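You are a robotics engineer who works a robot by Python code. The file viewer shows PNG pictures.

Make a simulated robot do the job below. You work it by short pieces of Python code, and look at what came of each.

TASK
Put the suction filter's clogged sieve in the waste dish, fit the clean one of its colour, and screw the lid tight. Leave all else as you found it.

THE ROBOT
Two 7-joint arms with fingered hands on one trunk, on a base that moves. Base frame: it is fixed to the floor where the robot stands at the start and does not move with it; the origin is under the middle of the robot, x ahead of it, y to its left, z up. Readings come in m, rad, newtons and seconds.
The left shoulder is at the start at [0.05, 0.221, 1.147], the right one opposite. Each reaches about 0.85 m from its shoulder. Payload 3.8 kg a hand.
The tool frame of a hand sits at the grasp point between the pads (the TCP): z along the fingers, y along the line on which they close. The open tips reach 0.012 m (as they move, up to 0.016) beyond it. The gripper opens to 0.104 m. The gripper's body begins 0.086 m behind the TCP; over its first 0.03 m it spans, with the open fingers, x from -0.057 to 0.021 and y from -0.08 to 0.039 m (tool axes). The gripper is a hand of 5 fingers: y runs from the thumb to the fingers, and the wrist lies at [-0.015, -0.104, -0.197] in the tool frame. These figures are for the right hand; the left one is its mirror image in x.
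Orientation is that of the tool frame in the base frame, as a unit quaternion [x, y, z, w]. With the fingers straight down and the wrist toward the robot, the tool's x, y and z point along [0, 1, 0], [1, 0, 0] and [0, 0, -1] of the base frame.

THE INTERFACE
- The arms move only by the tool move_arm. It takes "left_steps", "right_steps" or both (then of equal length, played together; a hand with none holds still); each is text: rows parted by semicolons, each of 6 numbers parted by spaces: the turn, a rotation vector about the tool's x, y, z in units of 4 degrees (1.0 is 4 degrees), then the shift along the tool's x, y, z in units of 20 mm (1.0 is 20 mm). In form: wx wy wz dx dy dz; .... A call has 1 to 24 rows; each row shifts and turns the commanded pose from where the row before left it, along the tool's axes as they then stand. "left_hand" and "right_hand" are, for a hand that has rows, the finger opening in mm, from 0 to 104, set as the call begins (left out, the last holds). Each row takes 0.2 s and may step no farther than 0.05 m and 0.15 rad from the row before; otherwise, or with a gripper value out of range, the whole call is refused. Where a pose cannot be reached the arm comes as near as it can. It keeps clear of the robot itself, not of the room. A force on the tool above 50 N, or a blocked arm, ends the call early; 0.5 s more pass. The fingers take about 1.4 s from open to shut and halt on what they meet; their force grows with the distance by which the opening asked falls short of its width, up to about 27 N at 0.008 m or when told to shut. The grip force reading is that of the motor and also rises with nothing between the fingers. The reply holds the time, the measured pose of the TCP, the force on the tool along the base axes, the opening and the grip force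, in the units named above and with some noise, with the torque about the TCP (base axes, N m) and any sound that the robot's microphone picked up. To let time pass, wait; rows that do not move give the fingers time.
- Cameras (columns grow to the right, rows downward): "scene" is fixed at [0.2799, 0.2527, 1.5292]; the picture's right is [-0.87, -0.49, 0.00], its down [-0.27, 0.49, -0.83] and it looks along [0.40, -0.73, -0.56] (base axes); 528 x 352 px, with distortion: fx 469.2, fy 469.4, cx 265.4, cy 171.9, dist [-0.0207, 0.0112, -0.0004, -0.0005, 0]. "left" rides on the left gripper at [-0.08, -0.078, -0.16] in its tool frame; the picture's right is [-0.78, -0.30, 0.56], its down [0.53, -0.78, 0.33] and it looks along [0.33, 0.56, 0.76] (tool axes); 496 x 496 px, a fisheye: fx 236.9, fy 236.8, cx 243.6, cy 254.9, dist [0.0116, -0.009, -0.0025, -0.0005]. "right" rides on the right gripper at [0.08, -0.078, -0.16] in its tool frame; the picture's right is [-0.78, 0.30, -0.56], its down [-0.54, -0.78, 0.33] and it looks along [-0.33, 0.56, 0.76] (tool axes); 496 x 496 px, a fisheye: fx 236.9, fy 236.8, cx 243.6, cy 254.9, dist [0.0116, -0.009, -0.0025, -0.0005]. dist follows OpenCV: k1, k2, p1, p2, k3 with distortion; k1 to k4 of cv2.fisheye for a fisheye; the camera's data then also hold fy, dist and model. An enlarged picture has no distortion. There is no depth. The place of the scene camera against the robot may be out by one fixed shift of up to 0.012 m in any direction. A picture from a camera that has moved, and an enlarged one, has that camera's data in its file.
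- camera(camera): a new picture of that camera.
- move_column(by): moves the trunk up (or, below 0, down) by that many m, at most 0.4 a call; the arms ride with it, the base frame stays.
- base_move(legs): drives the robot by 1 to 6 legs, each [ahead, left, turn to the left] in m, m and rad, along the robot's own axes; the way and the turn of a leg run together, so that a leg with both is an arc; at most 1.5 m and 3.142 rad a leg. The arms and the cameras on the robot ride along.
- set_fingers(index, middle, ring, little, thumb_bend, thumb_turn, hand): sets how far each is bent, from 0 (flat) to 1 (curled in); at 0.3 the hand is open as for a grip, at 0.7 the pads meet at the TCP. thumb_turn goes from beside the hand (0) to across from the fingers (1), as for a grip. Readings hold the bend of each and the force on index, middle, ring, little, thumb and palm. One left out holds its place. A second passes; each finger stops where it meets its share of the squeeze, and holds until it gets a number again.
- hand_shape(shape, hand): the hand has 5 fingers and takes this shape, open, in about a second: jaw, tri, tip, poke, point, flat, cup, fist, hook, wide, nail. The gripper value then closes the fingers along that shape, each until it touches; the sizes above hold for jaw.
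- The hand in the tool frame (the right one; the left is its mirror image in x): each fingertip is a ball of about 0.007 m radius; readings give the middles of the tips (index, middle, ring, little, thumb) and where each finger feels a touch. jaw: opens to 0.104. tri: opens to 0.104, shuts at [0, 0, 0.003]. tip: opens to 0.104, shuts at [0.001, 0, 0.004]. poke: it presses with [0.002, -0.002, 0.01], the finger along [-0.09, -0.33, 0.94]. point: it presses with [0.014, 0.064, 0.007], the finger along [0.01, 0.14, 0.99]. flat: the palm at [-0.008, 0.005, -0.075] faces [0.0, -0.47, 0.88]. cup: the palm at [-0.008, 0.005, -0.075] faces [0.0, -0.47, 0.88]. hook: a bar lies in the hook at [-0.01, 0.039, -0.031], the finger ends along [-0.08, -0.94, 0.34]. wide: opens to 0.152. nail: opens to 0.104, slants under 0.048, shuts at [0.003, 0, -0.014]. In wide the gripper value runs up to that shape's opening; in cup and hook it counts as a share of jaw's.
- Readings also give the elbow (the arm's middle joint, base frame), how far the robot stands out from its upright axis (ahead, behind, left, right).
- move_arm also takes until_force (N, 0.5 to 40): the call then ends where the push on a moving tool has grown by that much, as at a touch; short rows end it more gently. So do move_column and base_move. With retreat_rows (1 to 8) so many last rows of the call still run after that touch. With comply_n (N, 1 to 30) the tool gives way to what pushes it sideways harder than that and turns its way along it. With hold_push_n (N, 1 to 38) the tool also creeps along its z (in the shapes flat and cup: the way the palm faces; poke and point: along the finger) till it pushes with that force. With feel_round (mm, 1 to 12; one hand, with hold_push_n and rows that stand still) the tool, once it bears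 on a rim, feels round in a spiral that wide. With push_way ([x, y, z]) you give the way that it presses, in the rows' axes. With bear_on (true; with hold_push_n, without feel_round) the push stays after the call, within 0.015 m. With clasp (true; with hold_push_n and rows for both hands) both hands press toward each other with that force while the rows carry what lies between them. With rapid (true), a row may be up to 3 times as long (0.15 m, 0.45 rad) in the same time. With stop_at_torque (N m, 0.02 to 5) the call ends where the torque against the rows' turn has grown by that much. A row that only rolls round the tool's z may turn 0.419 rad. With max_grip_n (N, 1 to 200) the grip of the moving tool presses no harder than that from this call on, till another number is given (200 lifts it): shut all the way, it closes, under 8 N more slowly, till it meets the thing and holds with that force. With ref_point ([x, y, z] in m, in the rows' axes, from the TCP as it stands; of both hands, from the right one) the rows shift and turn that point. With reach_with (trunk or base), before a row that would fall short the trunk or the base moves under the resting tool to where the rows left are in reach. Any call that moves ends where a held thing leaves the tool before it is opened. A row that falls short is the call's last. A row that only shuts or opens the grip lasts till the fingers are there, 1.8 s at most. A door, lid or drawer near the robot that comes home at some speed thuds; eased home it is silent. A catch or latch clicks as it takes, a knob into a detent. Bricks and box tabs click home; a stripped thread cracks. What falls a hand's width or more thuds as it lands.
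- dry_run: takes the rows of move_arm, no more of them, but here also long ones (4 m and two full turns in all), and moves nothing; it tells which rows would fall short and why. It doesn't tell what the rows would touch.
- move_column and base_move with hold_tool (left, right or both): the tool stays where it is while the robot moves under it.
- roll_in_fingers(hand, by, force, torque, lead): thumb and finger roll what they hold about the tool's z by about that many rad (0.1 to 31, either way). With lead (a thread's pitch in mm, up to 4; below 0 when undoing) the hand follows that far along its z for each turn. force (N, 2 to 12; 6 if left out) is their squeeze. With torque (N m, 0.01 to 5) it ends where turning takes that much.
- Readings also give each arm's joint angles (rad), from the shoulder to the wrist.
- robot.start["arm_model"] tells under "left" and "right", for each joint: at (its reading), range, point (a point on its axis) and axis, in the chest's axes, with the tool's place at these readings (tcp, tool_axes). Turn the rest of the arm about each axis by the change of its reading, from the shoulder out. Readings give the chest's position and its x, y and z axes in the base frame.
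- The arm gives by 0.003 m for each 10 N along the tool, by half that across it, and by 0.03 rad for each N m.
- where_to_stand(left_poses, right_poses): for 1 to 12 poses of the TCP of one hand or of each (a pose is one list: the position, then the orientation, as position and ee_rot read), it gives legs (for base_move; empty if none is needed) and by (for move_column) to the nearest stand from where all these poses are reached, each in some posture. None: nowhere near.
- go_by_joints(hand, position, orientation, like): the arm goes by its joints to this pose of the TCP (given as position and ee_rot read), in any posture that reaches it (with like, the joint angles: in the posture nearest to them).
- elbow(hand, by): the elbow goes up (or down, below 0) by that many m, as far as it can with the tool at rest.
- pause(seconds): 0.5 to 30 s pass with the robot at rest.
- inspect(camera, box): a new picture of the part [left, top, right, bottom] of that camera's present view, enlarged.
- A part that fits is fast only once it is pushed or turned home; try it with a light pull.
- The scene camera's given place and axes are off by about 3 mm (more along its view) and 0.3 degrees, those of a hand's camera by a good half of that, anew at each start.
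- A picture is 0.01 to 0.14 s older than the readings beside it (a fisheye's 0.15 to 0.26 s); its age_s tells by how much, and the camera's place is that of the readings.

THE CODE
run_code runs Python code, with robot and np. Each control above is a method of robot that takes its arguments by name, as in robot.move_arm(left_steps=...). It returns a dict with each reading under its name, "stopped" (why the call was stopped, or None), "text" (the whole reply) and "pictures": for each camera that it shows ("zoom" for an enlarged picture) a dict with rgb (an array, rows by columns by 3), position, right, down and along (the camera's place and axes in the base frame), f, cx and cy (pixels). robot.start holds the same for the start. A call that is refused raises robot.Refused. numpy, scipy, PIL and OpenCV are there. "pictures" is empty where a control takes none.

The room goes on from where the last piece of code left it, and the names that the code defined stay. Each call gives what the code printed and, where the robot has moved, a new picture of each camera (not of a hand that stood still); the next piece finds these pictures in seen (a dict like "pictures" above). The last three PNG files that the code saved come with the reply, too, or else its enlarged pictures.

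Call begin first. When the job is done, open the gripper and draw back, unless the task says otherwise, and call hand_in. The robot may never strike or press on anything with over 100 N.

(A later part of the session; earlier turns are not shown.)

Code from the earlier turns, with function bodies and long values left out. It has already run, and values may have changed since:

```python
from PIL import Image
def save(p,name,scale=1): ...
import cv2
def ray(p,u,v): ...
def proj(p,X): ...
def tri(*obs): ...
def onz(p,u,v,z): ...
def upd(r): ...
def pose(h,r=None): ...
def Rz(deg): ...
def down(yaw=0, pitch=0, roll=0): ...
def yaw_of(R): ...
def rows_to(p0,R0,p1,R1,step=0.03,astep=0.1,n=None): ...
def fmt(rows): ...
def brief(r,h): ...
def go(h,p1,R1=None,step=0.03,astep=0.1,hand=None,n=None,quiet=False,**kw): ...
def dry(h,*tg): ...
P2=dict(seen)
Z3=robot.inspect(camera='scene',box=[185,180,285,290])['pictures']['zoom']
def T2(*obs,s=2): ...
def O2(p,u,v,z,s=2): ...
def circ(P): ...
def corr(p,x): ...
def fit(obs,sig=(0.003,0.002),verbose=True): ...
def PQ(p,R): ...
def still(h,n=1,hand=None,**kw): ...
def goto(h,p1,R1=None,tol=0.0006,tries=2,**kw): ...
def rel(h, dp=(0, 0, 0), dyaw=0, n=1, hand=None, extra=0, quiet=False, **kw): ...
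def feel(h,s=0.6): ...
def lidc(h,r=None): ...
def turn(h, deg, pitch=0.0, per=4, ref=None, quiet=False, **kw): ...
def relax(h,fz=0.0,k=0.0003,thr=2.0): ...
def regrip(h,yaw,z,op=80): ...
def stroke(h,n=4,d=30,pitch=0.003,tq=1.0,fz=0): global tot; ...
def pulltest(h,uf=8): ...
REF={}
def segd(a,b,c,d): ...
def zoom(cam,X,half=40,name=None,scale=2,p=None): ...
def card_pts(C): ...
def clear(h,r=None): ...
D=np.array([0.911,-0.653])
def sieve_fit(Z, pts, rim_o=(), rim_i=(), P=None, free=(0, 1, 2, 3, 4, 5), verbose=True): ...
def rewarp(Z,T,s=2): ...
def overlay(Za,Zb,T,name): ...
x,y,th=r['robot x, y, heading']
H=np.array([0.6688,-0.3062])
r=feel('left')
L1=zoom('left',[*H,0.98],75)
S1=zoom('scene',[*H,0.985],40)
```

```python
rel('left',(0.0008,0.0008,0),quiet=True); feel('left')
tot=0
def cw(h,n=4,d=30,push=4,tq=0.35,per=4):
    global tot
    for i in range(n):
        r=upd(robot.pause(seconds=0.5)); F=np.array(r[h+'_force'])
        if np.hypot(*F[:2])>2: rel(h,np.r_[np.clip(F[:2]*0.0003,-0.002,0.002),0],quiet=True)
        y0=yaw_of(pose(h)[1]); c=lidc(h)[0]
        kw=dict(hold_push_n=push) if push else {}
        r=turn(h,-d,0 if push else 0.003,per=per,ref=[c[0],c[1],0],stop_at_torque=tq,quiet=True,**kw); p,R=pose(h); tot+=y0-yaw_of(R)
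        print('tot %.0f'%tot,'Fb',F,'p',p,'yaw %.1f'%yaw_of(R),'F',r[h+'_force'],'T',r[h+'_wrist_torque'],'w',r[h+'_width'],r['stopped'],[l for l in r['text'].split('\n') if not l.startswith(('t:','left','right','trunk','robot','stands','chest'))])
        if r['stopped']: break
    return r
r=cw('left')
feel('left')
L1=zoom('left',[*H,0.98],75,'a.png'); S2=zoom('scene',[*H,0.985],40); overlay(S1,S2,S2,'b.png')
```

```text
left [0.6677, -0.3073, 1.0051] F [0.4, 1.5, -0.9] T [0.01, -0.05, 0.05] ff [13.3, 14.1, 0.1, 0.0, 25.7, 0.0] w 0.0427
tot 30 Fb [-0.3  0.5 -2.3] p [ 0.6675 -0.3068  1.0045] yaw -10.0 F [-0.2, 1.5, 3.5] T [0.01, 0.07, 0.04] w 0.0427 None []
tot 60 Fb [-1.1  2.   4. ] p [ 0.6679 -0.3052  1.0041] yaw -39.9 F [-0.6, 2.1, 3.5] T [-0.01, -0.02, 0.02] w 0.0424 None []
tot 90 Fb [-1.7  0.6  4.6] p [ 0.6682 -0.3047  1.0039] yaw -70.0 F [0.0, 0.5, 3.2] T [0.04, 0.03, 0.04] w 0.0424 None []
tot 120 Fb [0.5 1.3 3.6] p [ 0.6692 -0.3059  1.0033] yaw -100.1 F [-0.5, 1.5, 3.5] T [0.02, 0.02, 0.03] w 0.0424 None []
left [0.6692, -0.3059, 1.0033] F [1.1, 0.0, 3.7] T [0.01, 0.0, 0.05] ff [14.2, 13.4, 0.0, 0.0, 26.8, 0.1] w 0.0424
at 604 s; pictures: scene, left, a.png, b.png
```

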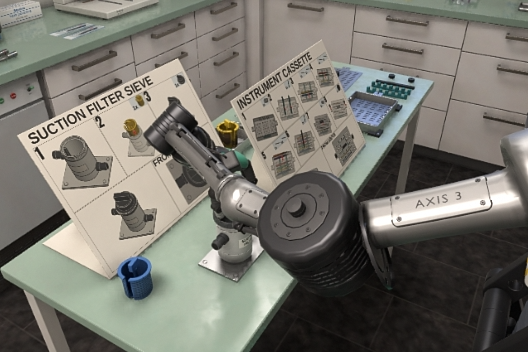

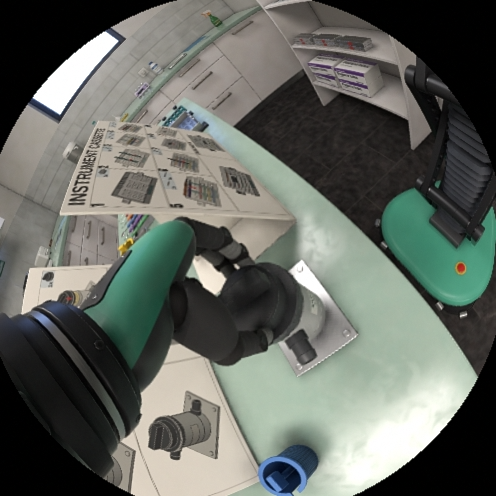

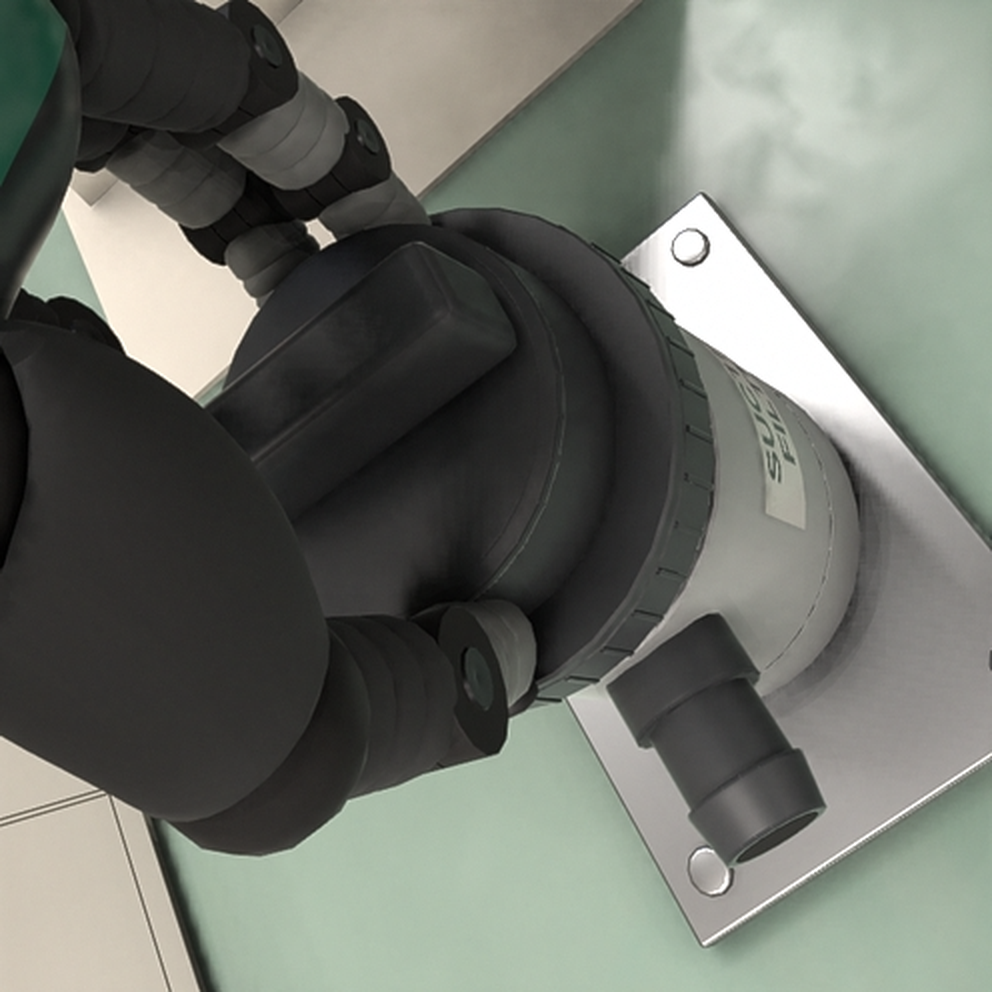

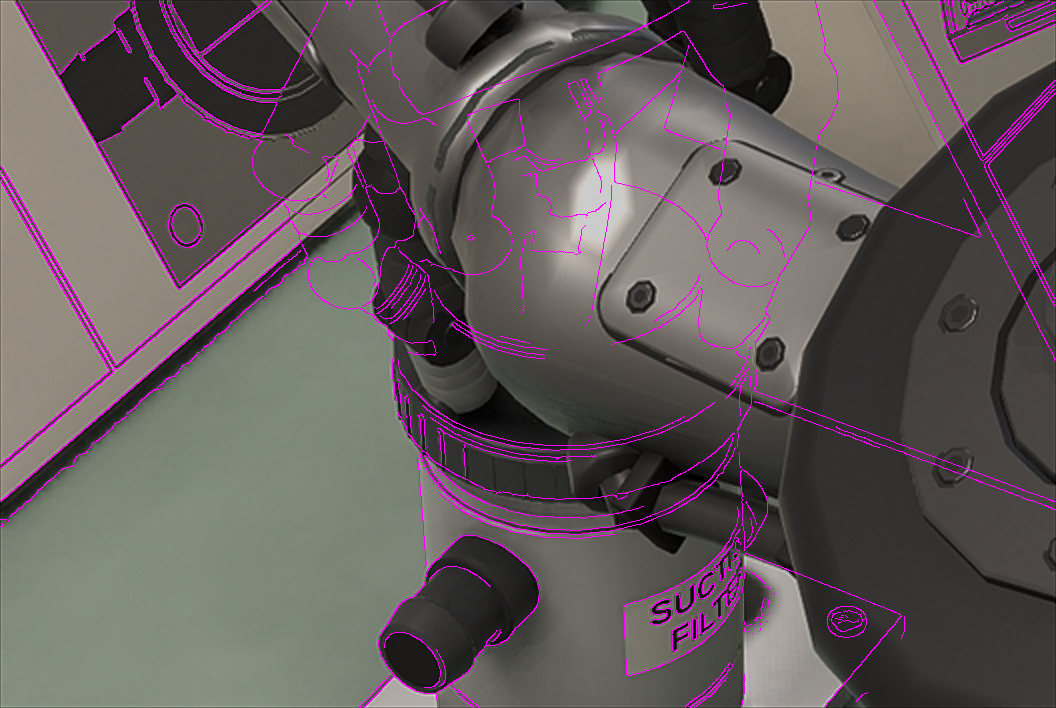

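```python
r=rel('left',(0,0,0.002),quiet=True); dz,dF,Fz=pulltest('left',5)
if dz<0.002:
    for s in range(3):
        regrip('left',20,1.0035-0.001*s,op=76)
        r=cw('left',n=4)
        if r['stopped']: break
    S2=zoom('scene',[*H,0.985],40,'a.png')
```

```text
left [0.6692, -0.3059, 1.0035] F [-0.6, 0.2, -0.9] T [0.0, 0.02, 0.04] ff [14.3, 13.3, 0.0, 0.0, 26.4, 0.0] w 0.0424
stopped in row 4 (left hand): the force on the tool changed by as much as was asked; the commanded pose now lies on the row's line, as far along as the tool got [1.2, 1.7, -2.4]
left [0.6691, -0.306, 1.0036] F [2.8, 1.0, -1.6] T [0.0, 0.02, 0.05] ff [13.6, 13.6, 0.0, 0.0, 27.3, 0.1] w 0.0424
pull dz 0.0001 dF -0.7 True
left t 614.4 p [ 0.6683 -0.3056  1.0044] yaw 20.0 z [ 0.0011  0.0016 -1.    ] F [0.4, 0.0, -0.4] T [0.0, -0.01, 0.02] w 0.078 g 0.2 stop None
    ["left joints allow a turn about the tool's z of: [2.618, -1.571]"]
left [0.6682, -0.3054, 1.0039] F [0.7, 2.6, -0.5] T [-0.03, 0.02, -0.04] ff [13.1, 12.7, 0.0, 0.0, 25.0, 0.0] w 0.0445
(array([-0.001 ,  0.0006]), np.float64(0.03201016763172219), array([ 0.6691, -0.3061,  1.0039])) [[-0.0077, 0.0283, 0.0036], [0.0081, 0.0261, 0.0041], None, None, [0.0003, -0.0271, 0.0036]]
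tot 149 Fb [1.3 1.4 0.4] p [ 0.6684 -0.305   1.0027] yaw -9.8 F [0.5, 1.5, 4.4] T [0.02, 0.02, 0.1] w 0.0438 None []
tot 179 Fb [2.3 1.9 3.6] p [ 0.6699 -0.3046  1.0028] yaw -39.8 F [0.4, 1.5, 3.4] T [0.04, 0.02, 0.02] w 0.0433 None []
tot 209 Fb [0.8 1.8 3.5] p [ 0.6706 -0.3057  1.0032] yaw -70.0 F [1.2, 1.8, 5.1] T [0.07, -0.05, 0.07] w 0.0432 None []
tot 239 Fb [1.1 1.1 3.5] p [ 0.671  -0.3069  1.0033] yaw -99.5 F [2.3, 0.7, 1.5] T [-0.05, -0.01, 0.04] w 0.0429 None []
left t 635.3 p [ 0.6687 -0.3044  1.0019] yaw 19.8 z [ 0.0039  0.0021 -1.    ] F [-0.5, -0.1, -0.1] T [0.01, -0.02, -0.02] w 0.0763 g 0.1 stop None
    ["left joints allow a turn about the tool's z of: [2.443, -1.571]"]
left [0.6686, -0.3043, 1.0019] F [0.0, 0.3, 0.2] T [-0.02, 0.04, 0.01] ff [14.2, 11.8, 0.0, 0.0, 26.9, 0.0] w 0.0429
(array([-0.0026, -0.0008]), np.float64(0.03285195152930953), array([ 0.6687, -0.307 ,  1.0019])) [[-0.0094, 0.0277, 0.004], [0.0083, 0.0263, 0.004], None, None, [0.0002, -0.0283, 0.0034]]
tot 269 Fb [-0.7  0.3  1.1] p [ 0.6716 -0.3032  0.9997] yaw -10.0 F [-1.6, 1.6, 4.8] T [-0.02, -0.01, 0.05] w 0.0428 None []
tot 298 Fb [-1.3  1.3  3.5] p [ 0.6718 -0.3053  1.0013] yaw -39.9 F [-2.6, 0.7, 5.0] T [-0.02, -0.04, 0.06] w 0.0419 None []
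tot 328 Fb [-2.3  0.6  3.7] p [ 0.6718 -0.3068  1.002 ] yaw -69.7 F [1.3, 0.4, 4.0] T [-0.1, -0.04, 0.05] w 0.0417 None []
tot 358 Fb [1.2 0.9 4.6] p [ 0.6711 -0.3082  1.0012] yaw -99.9 F [0.2, 1.8, 3.7] T [-0.03, 0.02, 0.01] w 0.0417 None []
left t 656.3 p [ 0.6692 -0.3076  1.0023] yaw 19.6 z [-0.0016  0.0012 -1.    ] F [0.9, 0.5, -0.5] T [-0.02, 0.03, -0.01] w 0.0761 g 0.0 stop None
    ["left joints allow a turn about the tool's z of: [2.443, -1.571]"]
left [0.6689, -0.3076, 1.0024] F [0.0, 0.3, 1.6] T [-0.05, 0.03, -0.04] ff [13.2, 12.8, 0.1, 0.0, 27.2, 0.0] w 0.0436
(array([-0.0008,  0.0011]), np.float64(0.03220496940935625), array([ 0.6702, -0.308 ,  1.0024])) [[-0.0079, 0.0278, 0.0043], [0.0078, 0.0279, 0.0039], None, None, [0.0005, -0.0282, 0.0032]]
tot 388 Fb [ 0.4 -0.4  0.5] p [ 0.6686 -0.3064  1.0018] yaw -10.1 F [0.6, 1.0, 4.2] T [0.0, 0.07, 0.04] w 0.0438 None []
tot 418 Fb [-0.3  1.3  5.1] p [ 0.6691 -0.3065  1.0015] yaw -40.2 F [-2.4, -0.4, 2.8] T [0.04, 0.03, 0.02] w 0.0442 None []
tot 448 Fb [-1.9 -0.9  2.7] p [ 0.6676 -0.3068  1.0008] yaw -70.2 F [-3.4, -0.3, 2.9] T [-0.01, 0.04, 0.04] w 0.0442 None []
tot 478 Fb [-2.3  0.3  1.9] p [ 0.6682 -0.3053  0.9994] yaw -100.1 F [2.7, -3.3, 3.3] T [0.02, 0.02, 0.04] w 0.0443 None []
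at 670 s; pictures: scene, left, a.png
```

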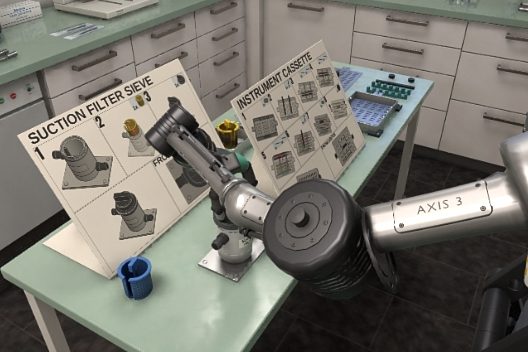

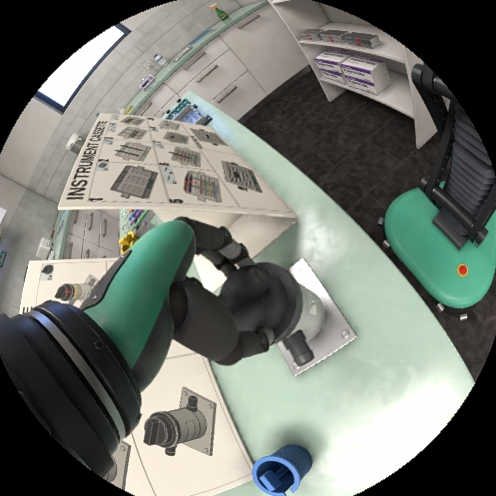

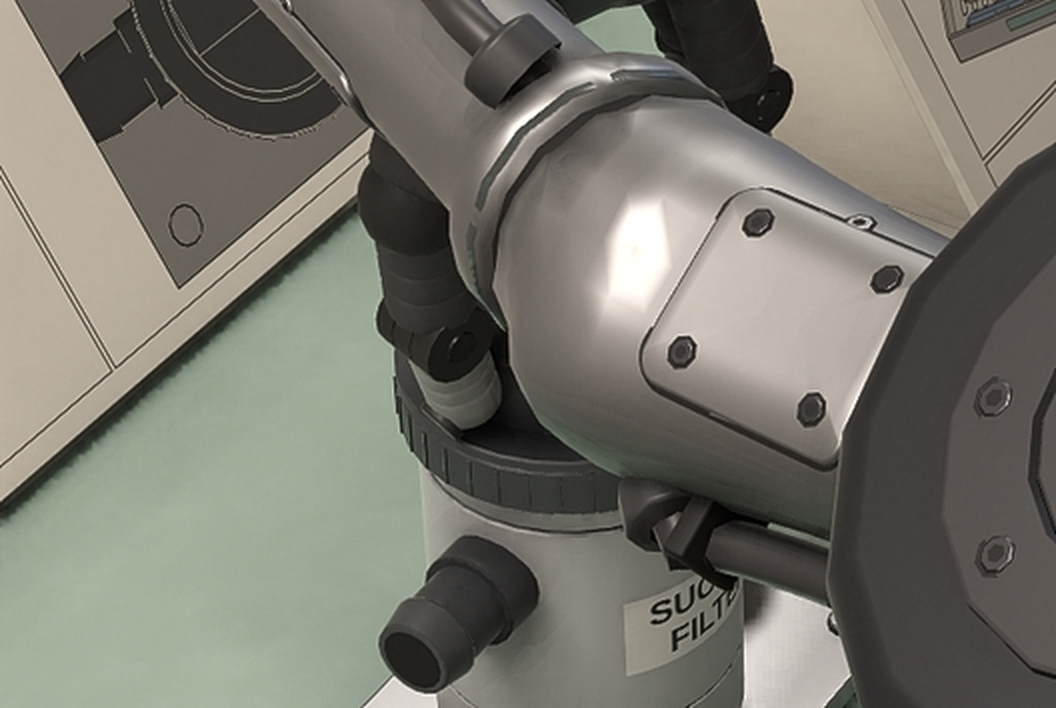

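```python
for s in range(4):
    regrip('left',20,1.0005-0.001*s,op=76)
    r=cw('left',n=4,tq=0.25)
    if r['stopped']: break
S2=zoom('scene',[*H,0.985],40,'a.png')
```

```text
left t 677.6 p [ 0.6686 -0.3058  1.0013] yaw 19.8 z [ 0.0028  0.0005 -1.    ] F [-0.4, -0.6, 0.4] T [0.0, -0.01, -0.01] w 0.076 g 0.1 stop None
left [0.6684, -0.3056, 1.0012] F [0.5, 0.9, 0.0] T [-0.03, 0.04, 0.01] ff [13.5, 12.7, 0.0, 0.0, 26.9, 0.0] w 0.0438
(array([-0.0027,  0.0007]), np.float64(0.03243706068987226), array([ 0.67  , -0.3079,  1.0012])) [[-0.0087, 0.0282, 0.0036], [0.0063, 0.0273, 0.0043], None, None, [0.0002, -0.0279, 0.003]]
tot 508 Fb [-0.7 -0.3  0.3] p [ 0.6688 -0.3056  0.9999] yaw -10.0 F [-2.5, 0.2, 2.3] T [0.02, 0.08, 0.04] w 0.0435 None []
tot 537 Fb [-2.4 -1.   2.3] p [ 0.6695 -0.3075  1.0001] yaw -39.8 F [-1.2, 0.8, 4.3] T [0.01, 0.02, 0.05] w 0.043 None []
tot 568 Fb [-0.6  0.1  4.5] p [ 0.67   -0.3073  0.9999] yaw -70.0 F [0.9, -0.5, 4.6] T [-0.08, -0.06, 0.05] w 0.0429 None []
tot 597 Fb [ 0.3 -0.7  4.4] p [ 0.6693 -0.307   0.9996] yaw -99.9 F [0.0, -1.4, 4.1] T [-0.13, -0.01, 0.04] w 0.0432 None []
left t 698.7 p [ 0.6684 -0.3055  1.    ] yaw 20.0 z [-0.0011 -0.0016 -1.    ] F [0.1, -0.1, -0.2] T [0.0, -0.04, -0.02] w 0.0769 g 0.1 stop None
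    ["left joints allow a turn about the tool's z of: [2.443, -1.571]"]
left [0.6685, -0.3055, 0.9996] F [0.2, 0.6, -0.5] T [0.0, 0.02, -0.01] ff [13.4, 12.2, 0.1, 0.0, 26.5, 0.0] w 0.0434
(array([-0.0026,  0.0003]), np.float64(0.03278124845547512), array([ 0.6697, -0.3079,  0.9996])) [[-0.0082, 0.0287, 0.0043], [0.0081, 0.0272, 0.0039], None, None, [0.0001, -0.0275, 0.0039]]
tot 627 Fb [-1.1  0.7  0.5] p [ 0.6689 -0.3057  0.9997] yaw -10.1 F [-0.4, -0.2, 4.4] T [-0.01, 0.02, 0.04] w 0.0435 None []
tot 657 Fb [-0.1  0.8  3.8] p [ 0.6698 -0.3053  0.9983] yaw -40.1 F [1.0, 0.2, 3.7] T [0.08, 0.07, 0.06] w 0.0435 None []
tot 687 Fb [-0.4  1.1  4.4] p [ 0.6711 -0.3065  0.999 ] yaw -69.9 F [-0.5, 1.4, 4.5] T [0.08, 0.05, 0.03] w 0.0435 None []
tot 717 Fb [0.5 0.7 3.1] p [ 0.6706 -0.3066  0.9984] yaw -99.8 F [0.2, 3.2, 3.8] T [0.06, -0.01, 0.09] w 0.0436 None []
left t 720.0 p [ 0.6678 -0.3068  0.9976] yaw 20.2 z [ 0.0023  0.0033 -1.    ] F [-0.1, 0.0, -0.7] T [0.02, 0.02, 0.01] w 0.0774 g 0.1 stop None
    ["left joints allow a turn about the tool's z of: [2.618, -1.396]"]
left [0.6673, -0.3067, 0.9977] F [-1.8, 0.5, 1.2] T [0.0, 0.04, 0.02] ff [15.3, 9.9, 0.0, 0.1, 27.4, 0.0] w 0.0447
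(array([0.0011, 0.0008]), np.float64(0.032694217198496606), array([ 0.6676, -0.3054,  0.9977])) [[-0.0097, 0.028, 0.004], [0.0067, 0.0284, 0.0033], None, None, [-0.0006, -0.0275, 0.0034]]
tot 747 Fb [-1.5  0.7  0.3] p [ 0.6691 -0.3055  0.9979] yaw -9.7 F [-2.7, 2.1, 4.1] T [-0.01, 0.11, 0.02] w 0.0444 None []
tot 777 Fb [-2.8  2.4  5. ] p [ 0.6691 -0.3052  0.9976] yaw -39.6 F [2.8, -0.6, 4.9] T [0.06, 0.12, 0.04] w 0.0444 None []
tot 807 Fb [1.9 0.4 5. ] p [ 0.6695 -0.3051  0.9974] yaw -69.4 F [2.2, -1.4, 4.1] T [-0.1, -0.02, 0.01] w 0.0443 None []
tot 837 Fb [ 2.4 -1.8  3.6] p [ 0.6696 -0.3054  0.9963] yaw -99.8 F [1.7, -2.2, 3.6] T [-0.08, 0.01, 0.05] w 0.0439 None []
left t 741.7 p [ 0.6662 -0.3056  0.9987] yaw 19.7 z [-0.0035 -0.0049 -1.    ] F [-0.3, -0.2, -0.4] T [0.03, 0.01, 0.01] w 0.0767 g 0.0 stop None
    ["left joints allow a turn about the tool's z of: [2.618, -1.571]"]
left [0.6672, -0.3047, 0.9988] F [1.2, 0.5, -1.1] T [-0.02, 0.03, 0.01] ff [13.5, 12.2, 0.0, 0.0, 24.7, 0.0] w 0.0447
(array([-0.0019,  0.0004]), np.float64(0.03286523358943836), array([ 0.6682, -0.3064,  0.9988])) [[-0.0089, 0.0274, 0.0039], [0.0089, 0.0285, 0.0034], None, None, [-0.0004, -0.0267, 0.0032]]
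tot 866 Fb [ 1.2  1.3 -0.2] p [ 0.6681 -0.3031  0.9986] yaw -9.8 F [-0.1, 1.5, 3.0] T [0.01, 0.03, 0.05] w 0.0445 None []
tot 896 Fb [1.  0.9 3.3] p [ 0.6698 -0.3044  0.9967] yaw -39.6 F [0.3, 0.4, 3.3] T [0.05, 0.05, -0.01] w 0.0446 None []
tot 926 Fb [-0.7 -0.4  2.8] p [ 0.6712 -0.3043  0.9984] yaw -69.8 F [2.6, 1.0, 4.9] T [0.06, -0.03, -0.03] w 0.0435 None []
tot 956 Fb [2.1 1.2 3.5] p [ 0.6719 -0.3058  0.9969] yaw -99.9 F [0.6, 2.6, 4.4] T [0.06, 0.02, 0.03] w 0.0432 None []
at 755 s; pictures: scene, a.png
```

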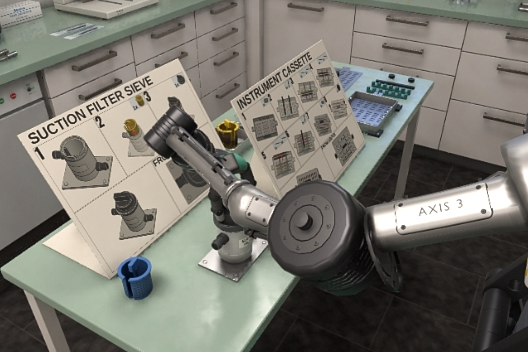

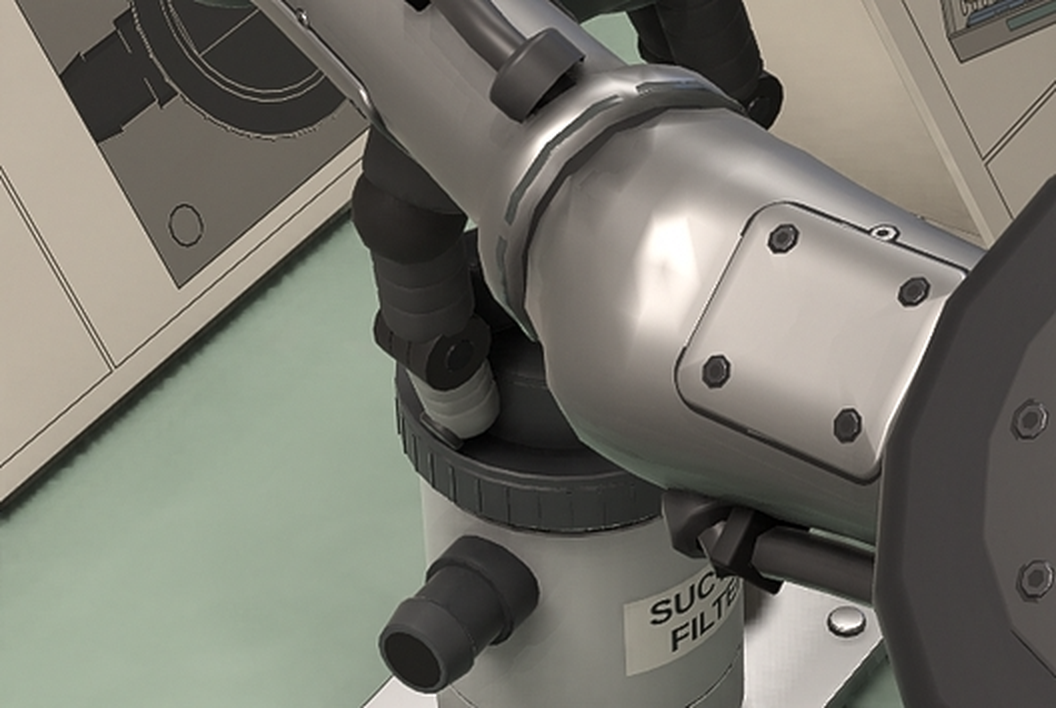

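```python
regrip('left',20,0.9965,op=76)
r=cw('left',n=3,tq=0.2)
def findir(Z=None):
    return None
if not r['stopped']:
    regrip('left',10,0.996,op=76)
    for i in range(16):
        r=cw('left',n=1,d=5,per=2.5,tq=0.4); q=upd(robot.pause(seconds=0.5)); print('     T mean',q['left_wrist_torque'])
        if r['stopped'] or q['left_wrist_torque'][2]>0.3: break
L1=zoom('left',[*H,0.98],75,'a.png'); S2=zoom('scene',[*H,0.985],40,'b.png')
```

```text
left t 763.5 p [ 0.6678 -0.3068  0.9962] yaw 20.2 z [-0.0061  0.0018 -1.    ] F [-0.1, 0.2, -0.9] T [-0.02, 0.0, 0.01] w 0.0776 g 0.0 stop None
    ["left joints allow a turn about the tool's z of: [2.443, -1.396]"]
left [0.6673, -0.3067, 0.9966] F [-0.9, 0.9, 1.0] T [0.01, 0.01, 0.06] ff [14.1, 10.8, 0.0, 0.0, 26.5, 0.0] w 0.0452
(array([0.001 , 0.0022]), np.float64(0.03275577205891245), array([ 0.669 , -0.305 ,  0.9966])) [[-0.0086, 0.0288, 0.0044], [0.0066, 0.0292, 0.0045], None, None, [-0.0012, -0.0261, 0.0037]]
tot 986 Fb [-1.2  1.2 -0.3] p [ 0.6659 -0.3063  0.996 ] yaw -9.8 F [-1.6, 0.6, 4.4] T [0.01, 0.09, 0.05] w 0.0452 None []
tot 1016 Fb [-0.9  1.   3.3] p [ 0.6684 -0.3048  0.9963] yaw -39.7 F [-1.1, 0.8, 4.2] T [0.07, 0.02, 0.04] w 0.0449 None []
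tot 1046 Fb [-1.   0.6  3.8] p [ 0.6691 -0.3047  0.9953] yaw -69.6 F [-1.3, 1.4, 3.3] T [0.04, 0.06, 0.08] w 0.0449 None []
left t 780.4 p [ 0.6697 -0.3066  0.9958] yaw 9.8 z [ 0.0031 -0.0026 -1.    ] F [-0.4, 0.3, -0.8] T [-0.01, 0.01, 0.0] w 0.0779 g 0.0 stop None
    ["left joints allow a turn about the tool's z of: [2.269, -1.571]"]
left [0.6701, -0.3065, 0.9957] F [1.4, -1.6, 0.1] T [0.02, -0.02, -0.02] ff [13.2, 13.2, 0.0, 0.0, 26.7, 0.1] w 0.0429
(array([ 0.0031, -0.0008]), np.float64(0.032420542525135806), array([ 0.6687, -0.3036,  0.9957])) [[-0.0076, 0.0261, 0.0043], [0.0086, 0.0264, 0.0036], None, None, [-0.0007, -0.0283, 0.0027]]
tot 1051 Fb [ 2.5 -1.9  0.6] p [ 0.6701 -0.3068  0.9953] yaw 5.3 F [1.4, 0.6, 3.8] T [-0.01, 0.01, 0.03] w 0.0423 None []
     T mean [-0.01, -0.01, 0.06]
tot 1055 Fb [0.4 0.  4. ] p [ 0.6703 -0.3083  0.996 ] yaw 0.3 F [0.3, 0.2, 3.2] T [0.02, 0.02, 0.11] w 0.0426 None []
     T mean [0.04, 0.02, 0.07]
tot 1060 Fb [1.1 0.1 3.1] p [ 0.67   -0.3083  0.996 ] yaw -4.6 F [1.6, -1.4, 3.2] T [0.02, 0.04, 0.15] w 0.0426 None []
     T mean [0.01, -0.01, 0.13]
tot 1065 Fb [2.4 0.  2.4] p [ 0.6701 -0.3083  0.9959] yaw -9.5 F [-0.4, -0.4, 4.6] T [0.01, 0.07, 0.18] w 0.0427 None []
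     T mean [-0.02, 0.02, 0.23]
tot 1070 Fb [-0.8  0.7  4. ] p [ 0.67   -0.3086  0.9958] yaw -14.5 F [-0.2, 1.0, 4.3] T [0.02, 0.08, 0.31] w 0.0427 None []
     T mean [0.05, 0.05, 0.33]
at 793 s; pictures: scene, left, a.png, b.png
```

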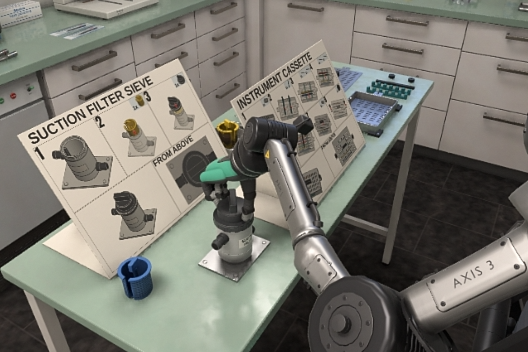

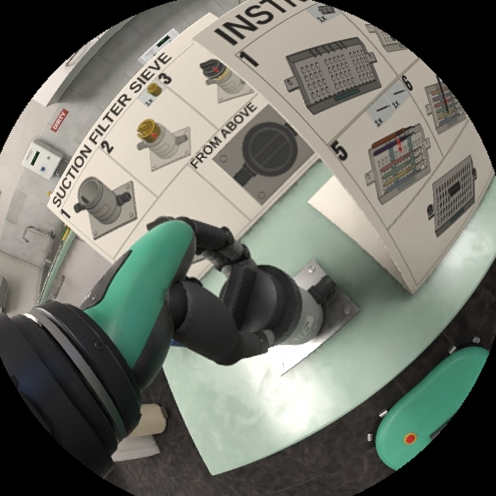

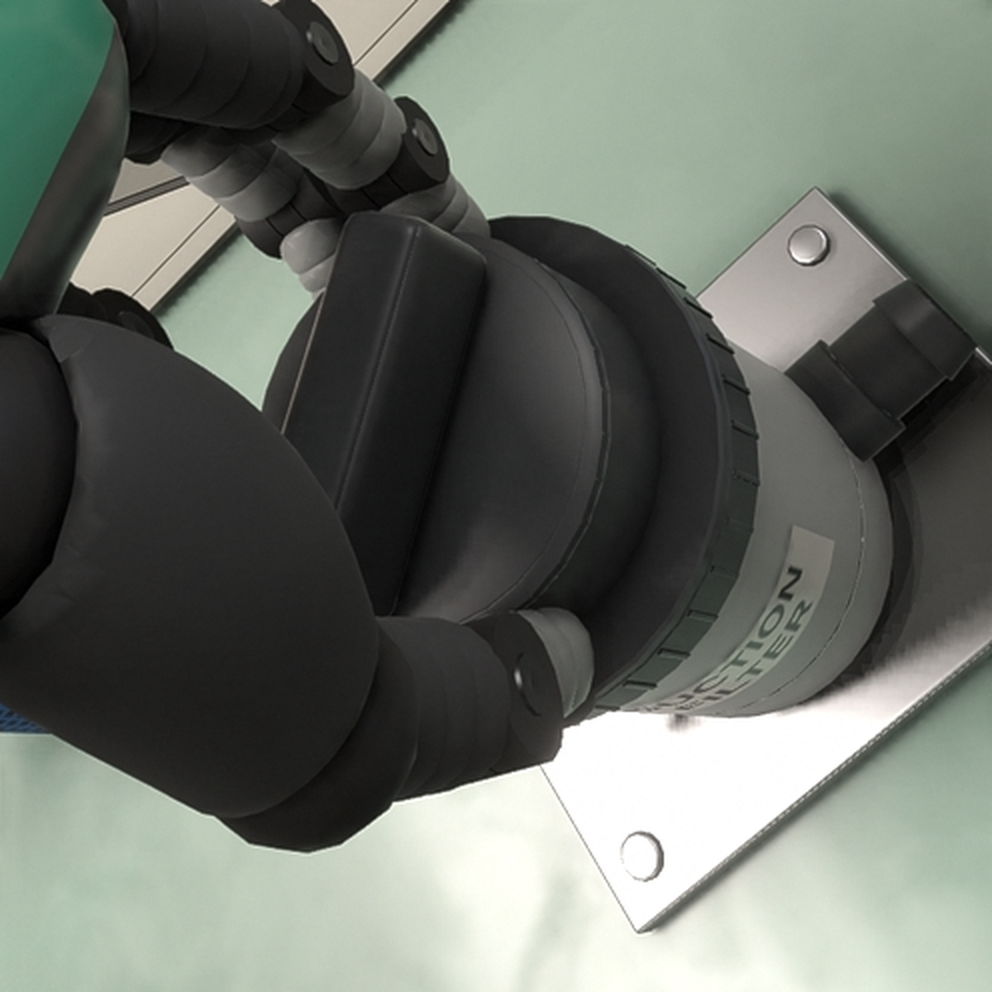

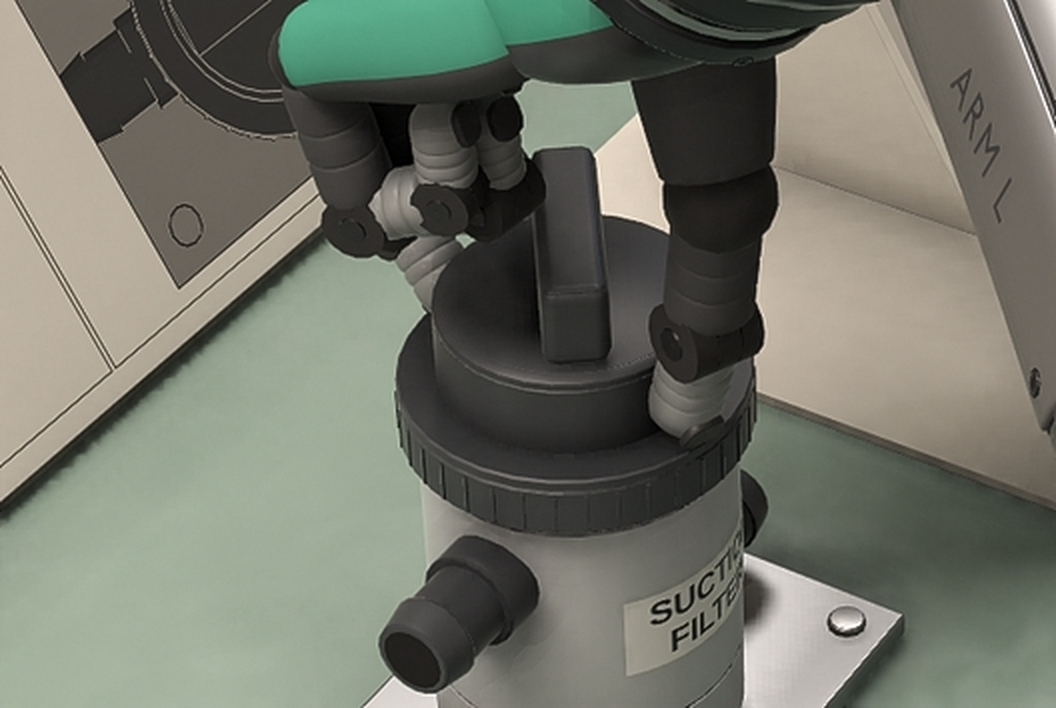

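```python
def finstrip(Z): return Z['rgb'][60:200,230:340]
log=[]; ims=[]
for i in range(10):
    r=cw('left',n=1,d=3,per=1.5,tq=0.4); q=upd(robot.pause(seconds=0.8)); T=q['left_wrist_torque'][2]
    print('     T mean',T,q['left_fingertips'][0],q['left_fingertips'][4])
    ims.append(finstrip(zoom('scene',[*H,0.985],40)))
    if r['stopped'] or T>0.66: break
Image.fromarray(np.hstack(ims)).resize((len(ims)*220,280),Image.LANCZOS).save('a.png')
L2=zoom('left',[*H,0.98],75); overlay(L1,L2,L2,'b.png')
```

```text
tot 1073 Fb [0.2 0.7 3.6] p [ 0.6703 -0.3084  0.9957] yaw -17.1 F [0.3, 0.3, 3.9] T [0.06, 0.02, 0.34] w 0.0425 None []
     T mean 0.32 [-0.0093, 0.0297, 0.0045] [-0.0001, -0.0342, 0.0027]
tot 1076 Fb [-0.8  1.6  4.2] p [ 0.6704 -0.3078  0.9957] yaw -19.8 F [1.9, -0.4, 3.7] T [0.05, 0.12, 0.35] w 0.0426 None []
     T mean 0.33 [-0.0093, 0.0297, 0.0045] [-0.0003, -0.0338, 0.0027]
tot 1079 Fb [1.6 0.9 4. ] p [ 0.6704 -0.3079  0.9957] yaw -23.3 F [-0.1, -0.2, 3.3] T [0.03, 0.07, 0.32] w 0.0426 None []
     T mean 0.31 [-0.0093, 0.0297, 0.0045] [-0.0003, -0.0338, 0.0027]
tot 1081 Fb [-0.6  0.   4.5] p [ 0.6702 -0.3084  0.9957] yaw -26.0 F [-1.5, 0.4, 3.9] T [-0.03, -0.04, 0.37] w 0.0424 None []
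     T mean 0.42 [-0.0093, 0.0297, 0.0045] [-0.0003, -0.0338, 0.0027]
tot 1084 Fb [-0.2  0.6  4.2] p [ 0.6704 -0.3081  0.9956] yaw -28.7 F [0.4, 0.6, 3.7] T [0.07, 0.07, 0.62] w 0.0427 None []
     T mean 0.6 [-0.0093, 0.0297, 0.0045] [-0.0013, -0.0342, 0.0032]
tot 1087 Fb [-0.7 -0.5  3.9] p [ 0.6691 -0.31    0.9951] yaw -31.3 F [-1.2, -0.9, 4.6] T [0.03, -0.04, 0.81] w 0.0425 None []
     T mean 0.82 [-0.0093, 0.0297, 0.0045] [-0.002, -0.034, 0.0028]
at 805 s; pictures: scene, left, a.png, b.png
```

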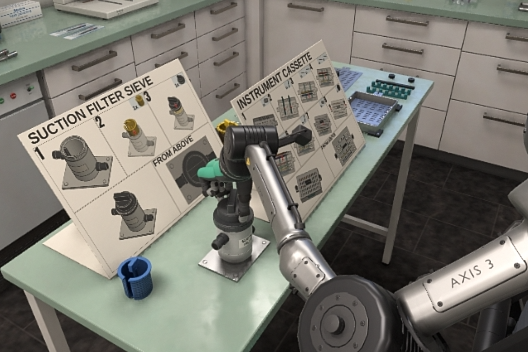

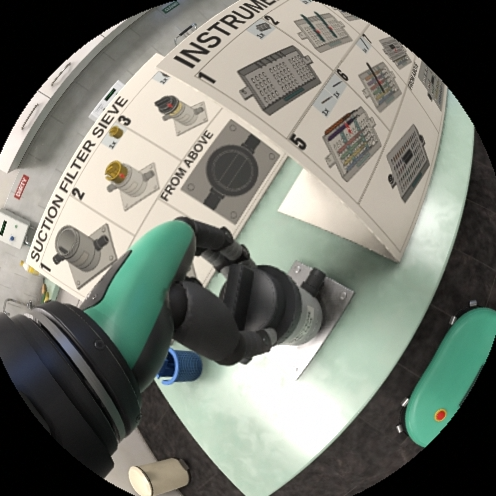

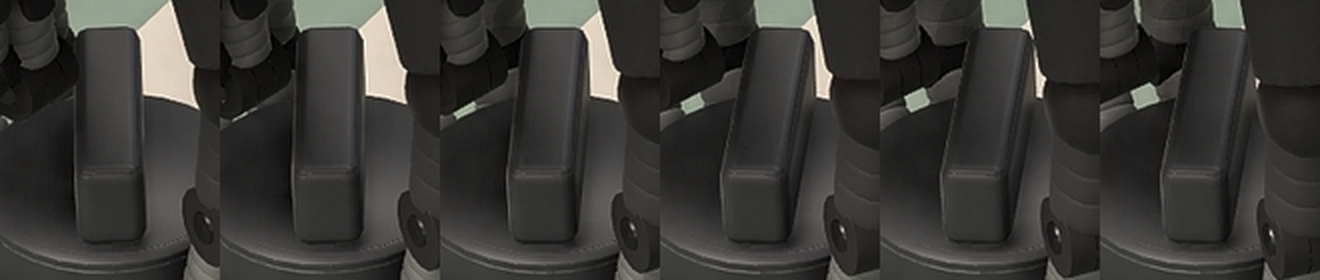

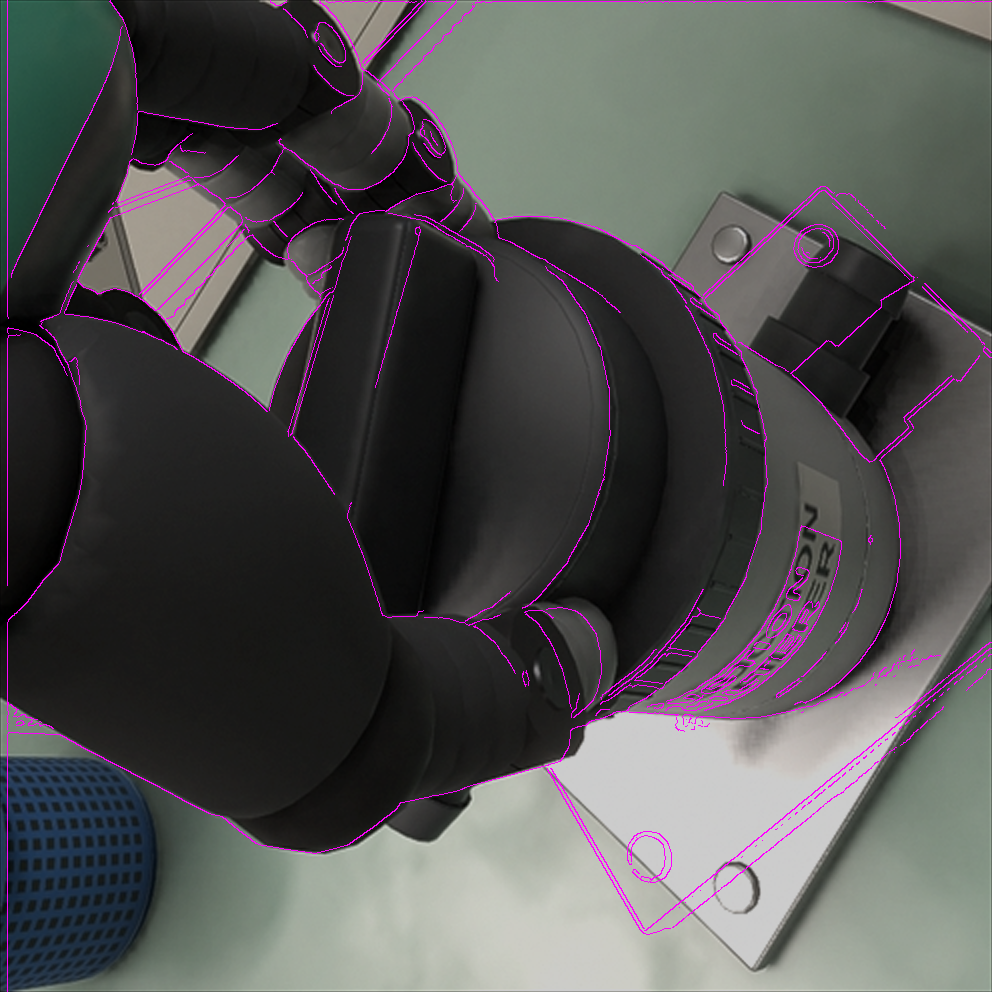

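```python
r=still('left',6,hand=85); print(r['left_finger forces'],r['left_wrist_torque'])
r=rel('left',(0,0,0.06),n=8,until_force=5)
r=goto('left',[0.6613,-0.1912,1.0991],down(0),tries=1,hand=104); upd(robot.pause(seconds=0.7))
F1=zoom('left',[0.665,-0.31,0.98],55,'a.png')
r=go('left',[0.50,0.0,1.15],down(0),step=0.025); r=go('left',[0.44,0.06,1.08],down(0),step=0.025)
Zf=robot.inspect(camera='scene',box=[185,180,285,290])['pictures']['zoom']; overlay(Z3,Zf,Zf,'b.png')
now=robot.camera(camera='scene')['pictures']['scene']; overlay(P2['scene'],now,now,'c.png')
```

```text
[0.0, 0.0, 0.0, 0.0, 0.0, 0.0] [-0.02, -0.01, 0.02]
left t 810.4 p [ 0.6709 -0.3074  1.0515] yaw -32.8 z [ 0.0021 -0.008  -1.    ] F [-0.4, -0.1, 1.0] T [-0.05, 0.0, 0.0] w 0.0871 g 0.0 stop None
    ["left joints allow a turn about the tool's z of: [1.745, -1.92]"]
left t 813.4 p [ 0.6605 -0.1934  1.0999] yaw -0.1 z [ 0.0014  0.0014 -1.    ] F [0.1, 0.1, -1.3] T [-0.03, 0.03, -0.02] w 0.0973 g 0.1 stop None
    ["left joints allow a turn about the tool's z of: [3.316, -0.873]"]
left t 818.1 p [0.4979 0.0006 1.1496] yaw -0.2 z [-0.0028 -0.0028 -1.    ] F [-0.4, 0.1, -0.4] T [0.02, 0.01, 0.0] w 0.0973 g 0.0 stop None
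    ["left joints allow a turn about the tool's z of: [0.0, -2.443]"]
left t 819.8 p [0.4391 0.058  1.0795] yaw -0.2 z [-0.0028 -0.0028 -1.    ] F [0.4, 0.1, 0.9] T [-0.02, 0.0, -0.03] w 0.0973 g 0.0 stop None
    ["left joints allow a turn about the tool's z of: [6.283, -2.269]"]
at 821 s; pictures: scene, left, a.png, b.png, c.png
```

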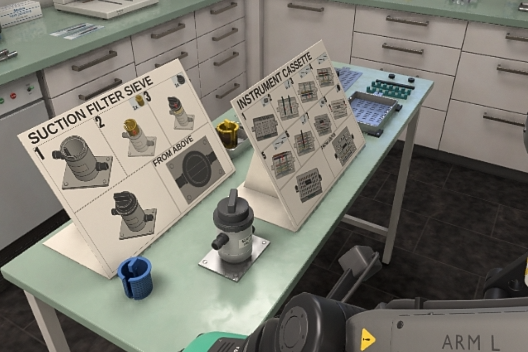

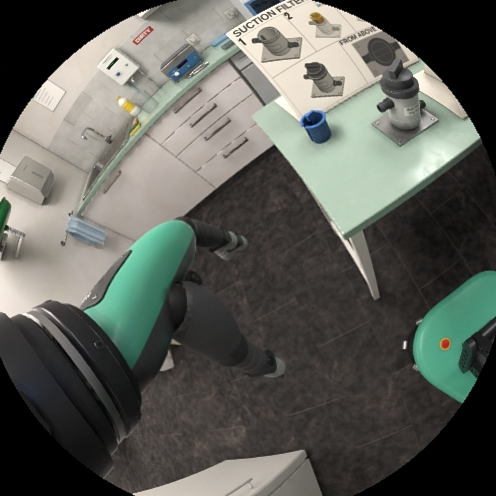

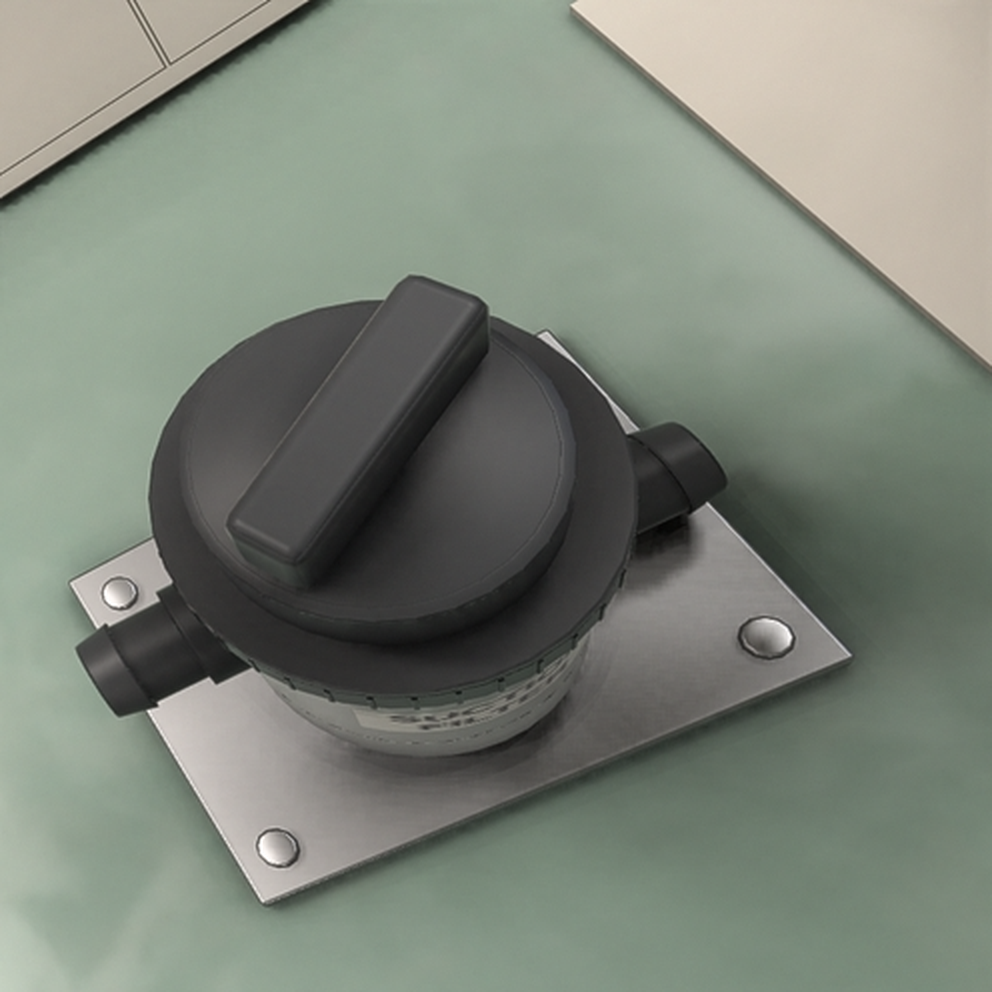

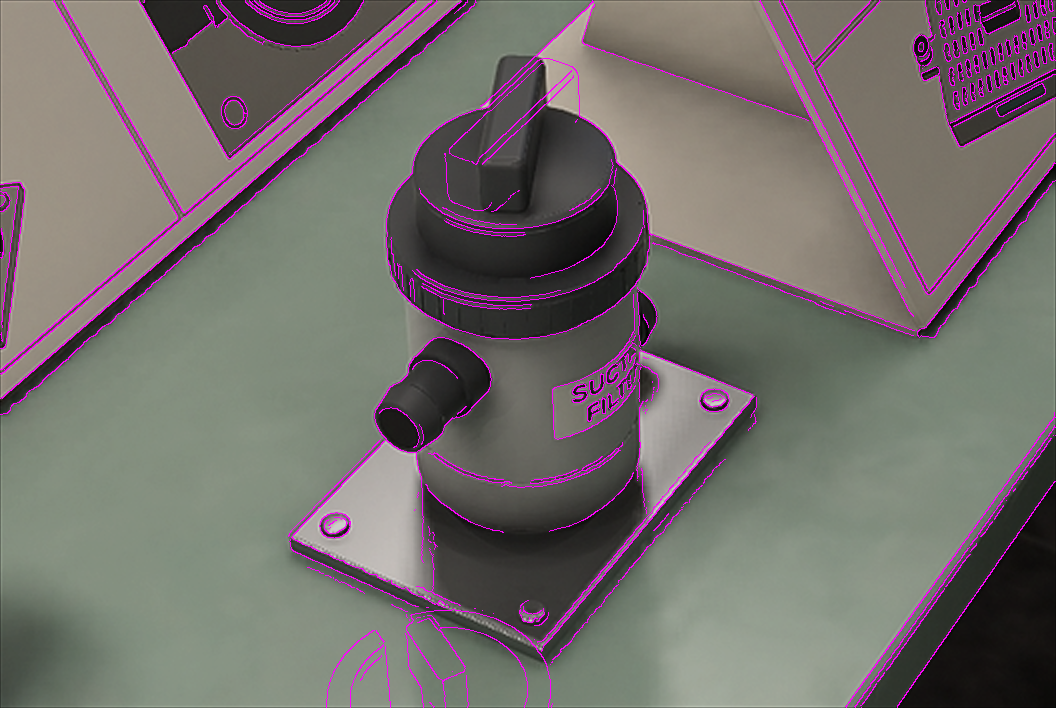

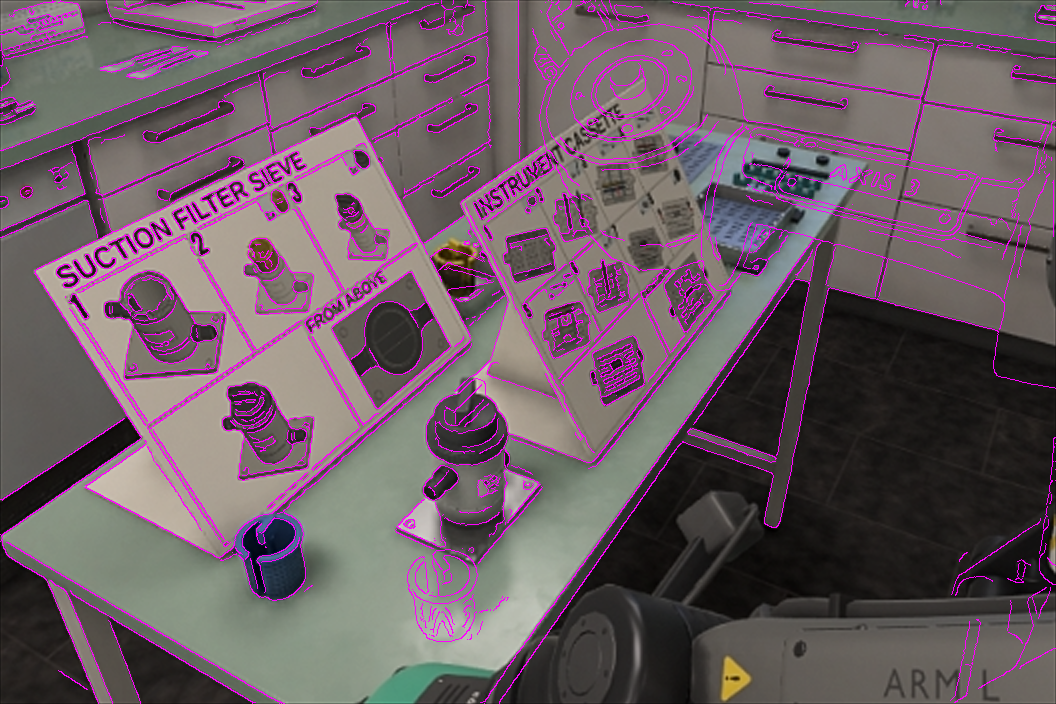

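```python
def shift(a,b,box):
    x0,y0,x1,y1=box; g=lambda z: cv2.cvtColor(z['rgb'],cv2.COLOR_RGB2GRAY).astype(np.float32)[y0:y1,x0:x1]
    w=np.eye(2,3,dtype=np.float32); cc,w=cv2.findTransformECC(g(a),g(b),w,cv2.MOTION_TRANSLATION,(3,100,1e-6),None,1); return round(cc,3),w[:,2]
print('px per mm of height',proj(Zf,[*H,0.98])-proj(Zf,[*H,0.981]))
print('lid lower edge',shift(Z3,Zf,(245,160,295,176)),'nozzle',shift(Z3,Zf,(185,175,250,230)))
upd(robot.hand_shape(shape='jaw',hand='right')); r=upd(robot.hand_shape(shape='jaw',hand='left'))
r=upd(robot.move_arm(left_steps='0 0 0 0 0 0',right_steps='0 0 0 0 0 0',left_hand=104,right_hand=104)); brief(r,'left'); brief(r,'right')
Zs=zoom('scene',[*D,0.93],35,'a.png')
```

```text
px per mm of height [0.0751 1.3548]
lid lower edge (0.988, array([-0.0112,  0.0769], dtype=float32)) nozzle (1.0, array([ 0.0117, -0.0108], dtype=float32))
left t 825.2 p [0.4392 0.0578 1.0792] yaw -0.2 z [-0.0042 -0.0014 -1.    ] F [-0.4, 0.1, -0.2] T [0.01, 0.02, -0.02] w 0.0971 g 0.0 stop None
    ["left joints allow a turn about the tool's z of: [6.283, -2.269]", "right joints allow a turn about the tool's z of: [0.698, -1.745]"]
right t 825.2 p [ 0.4984 -0.7298  1.3689] yaw 0.2 z [ 0.0028  0.0028 -1.    ] F [1.2, 0.2, -0.9] T [0.0, -0.01, 0.0] w 0.0982 g 0.2 stop None
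    ["left joints allow a turn about the tool's z of: [6.283, -2.269]", "right joints allow a turn about the tool's z of: [0.698, -1.745]"]
at 826 s; pictures: scene, right, a.png
```

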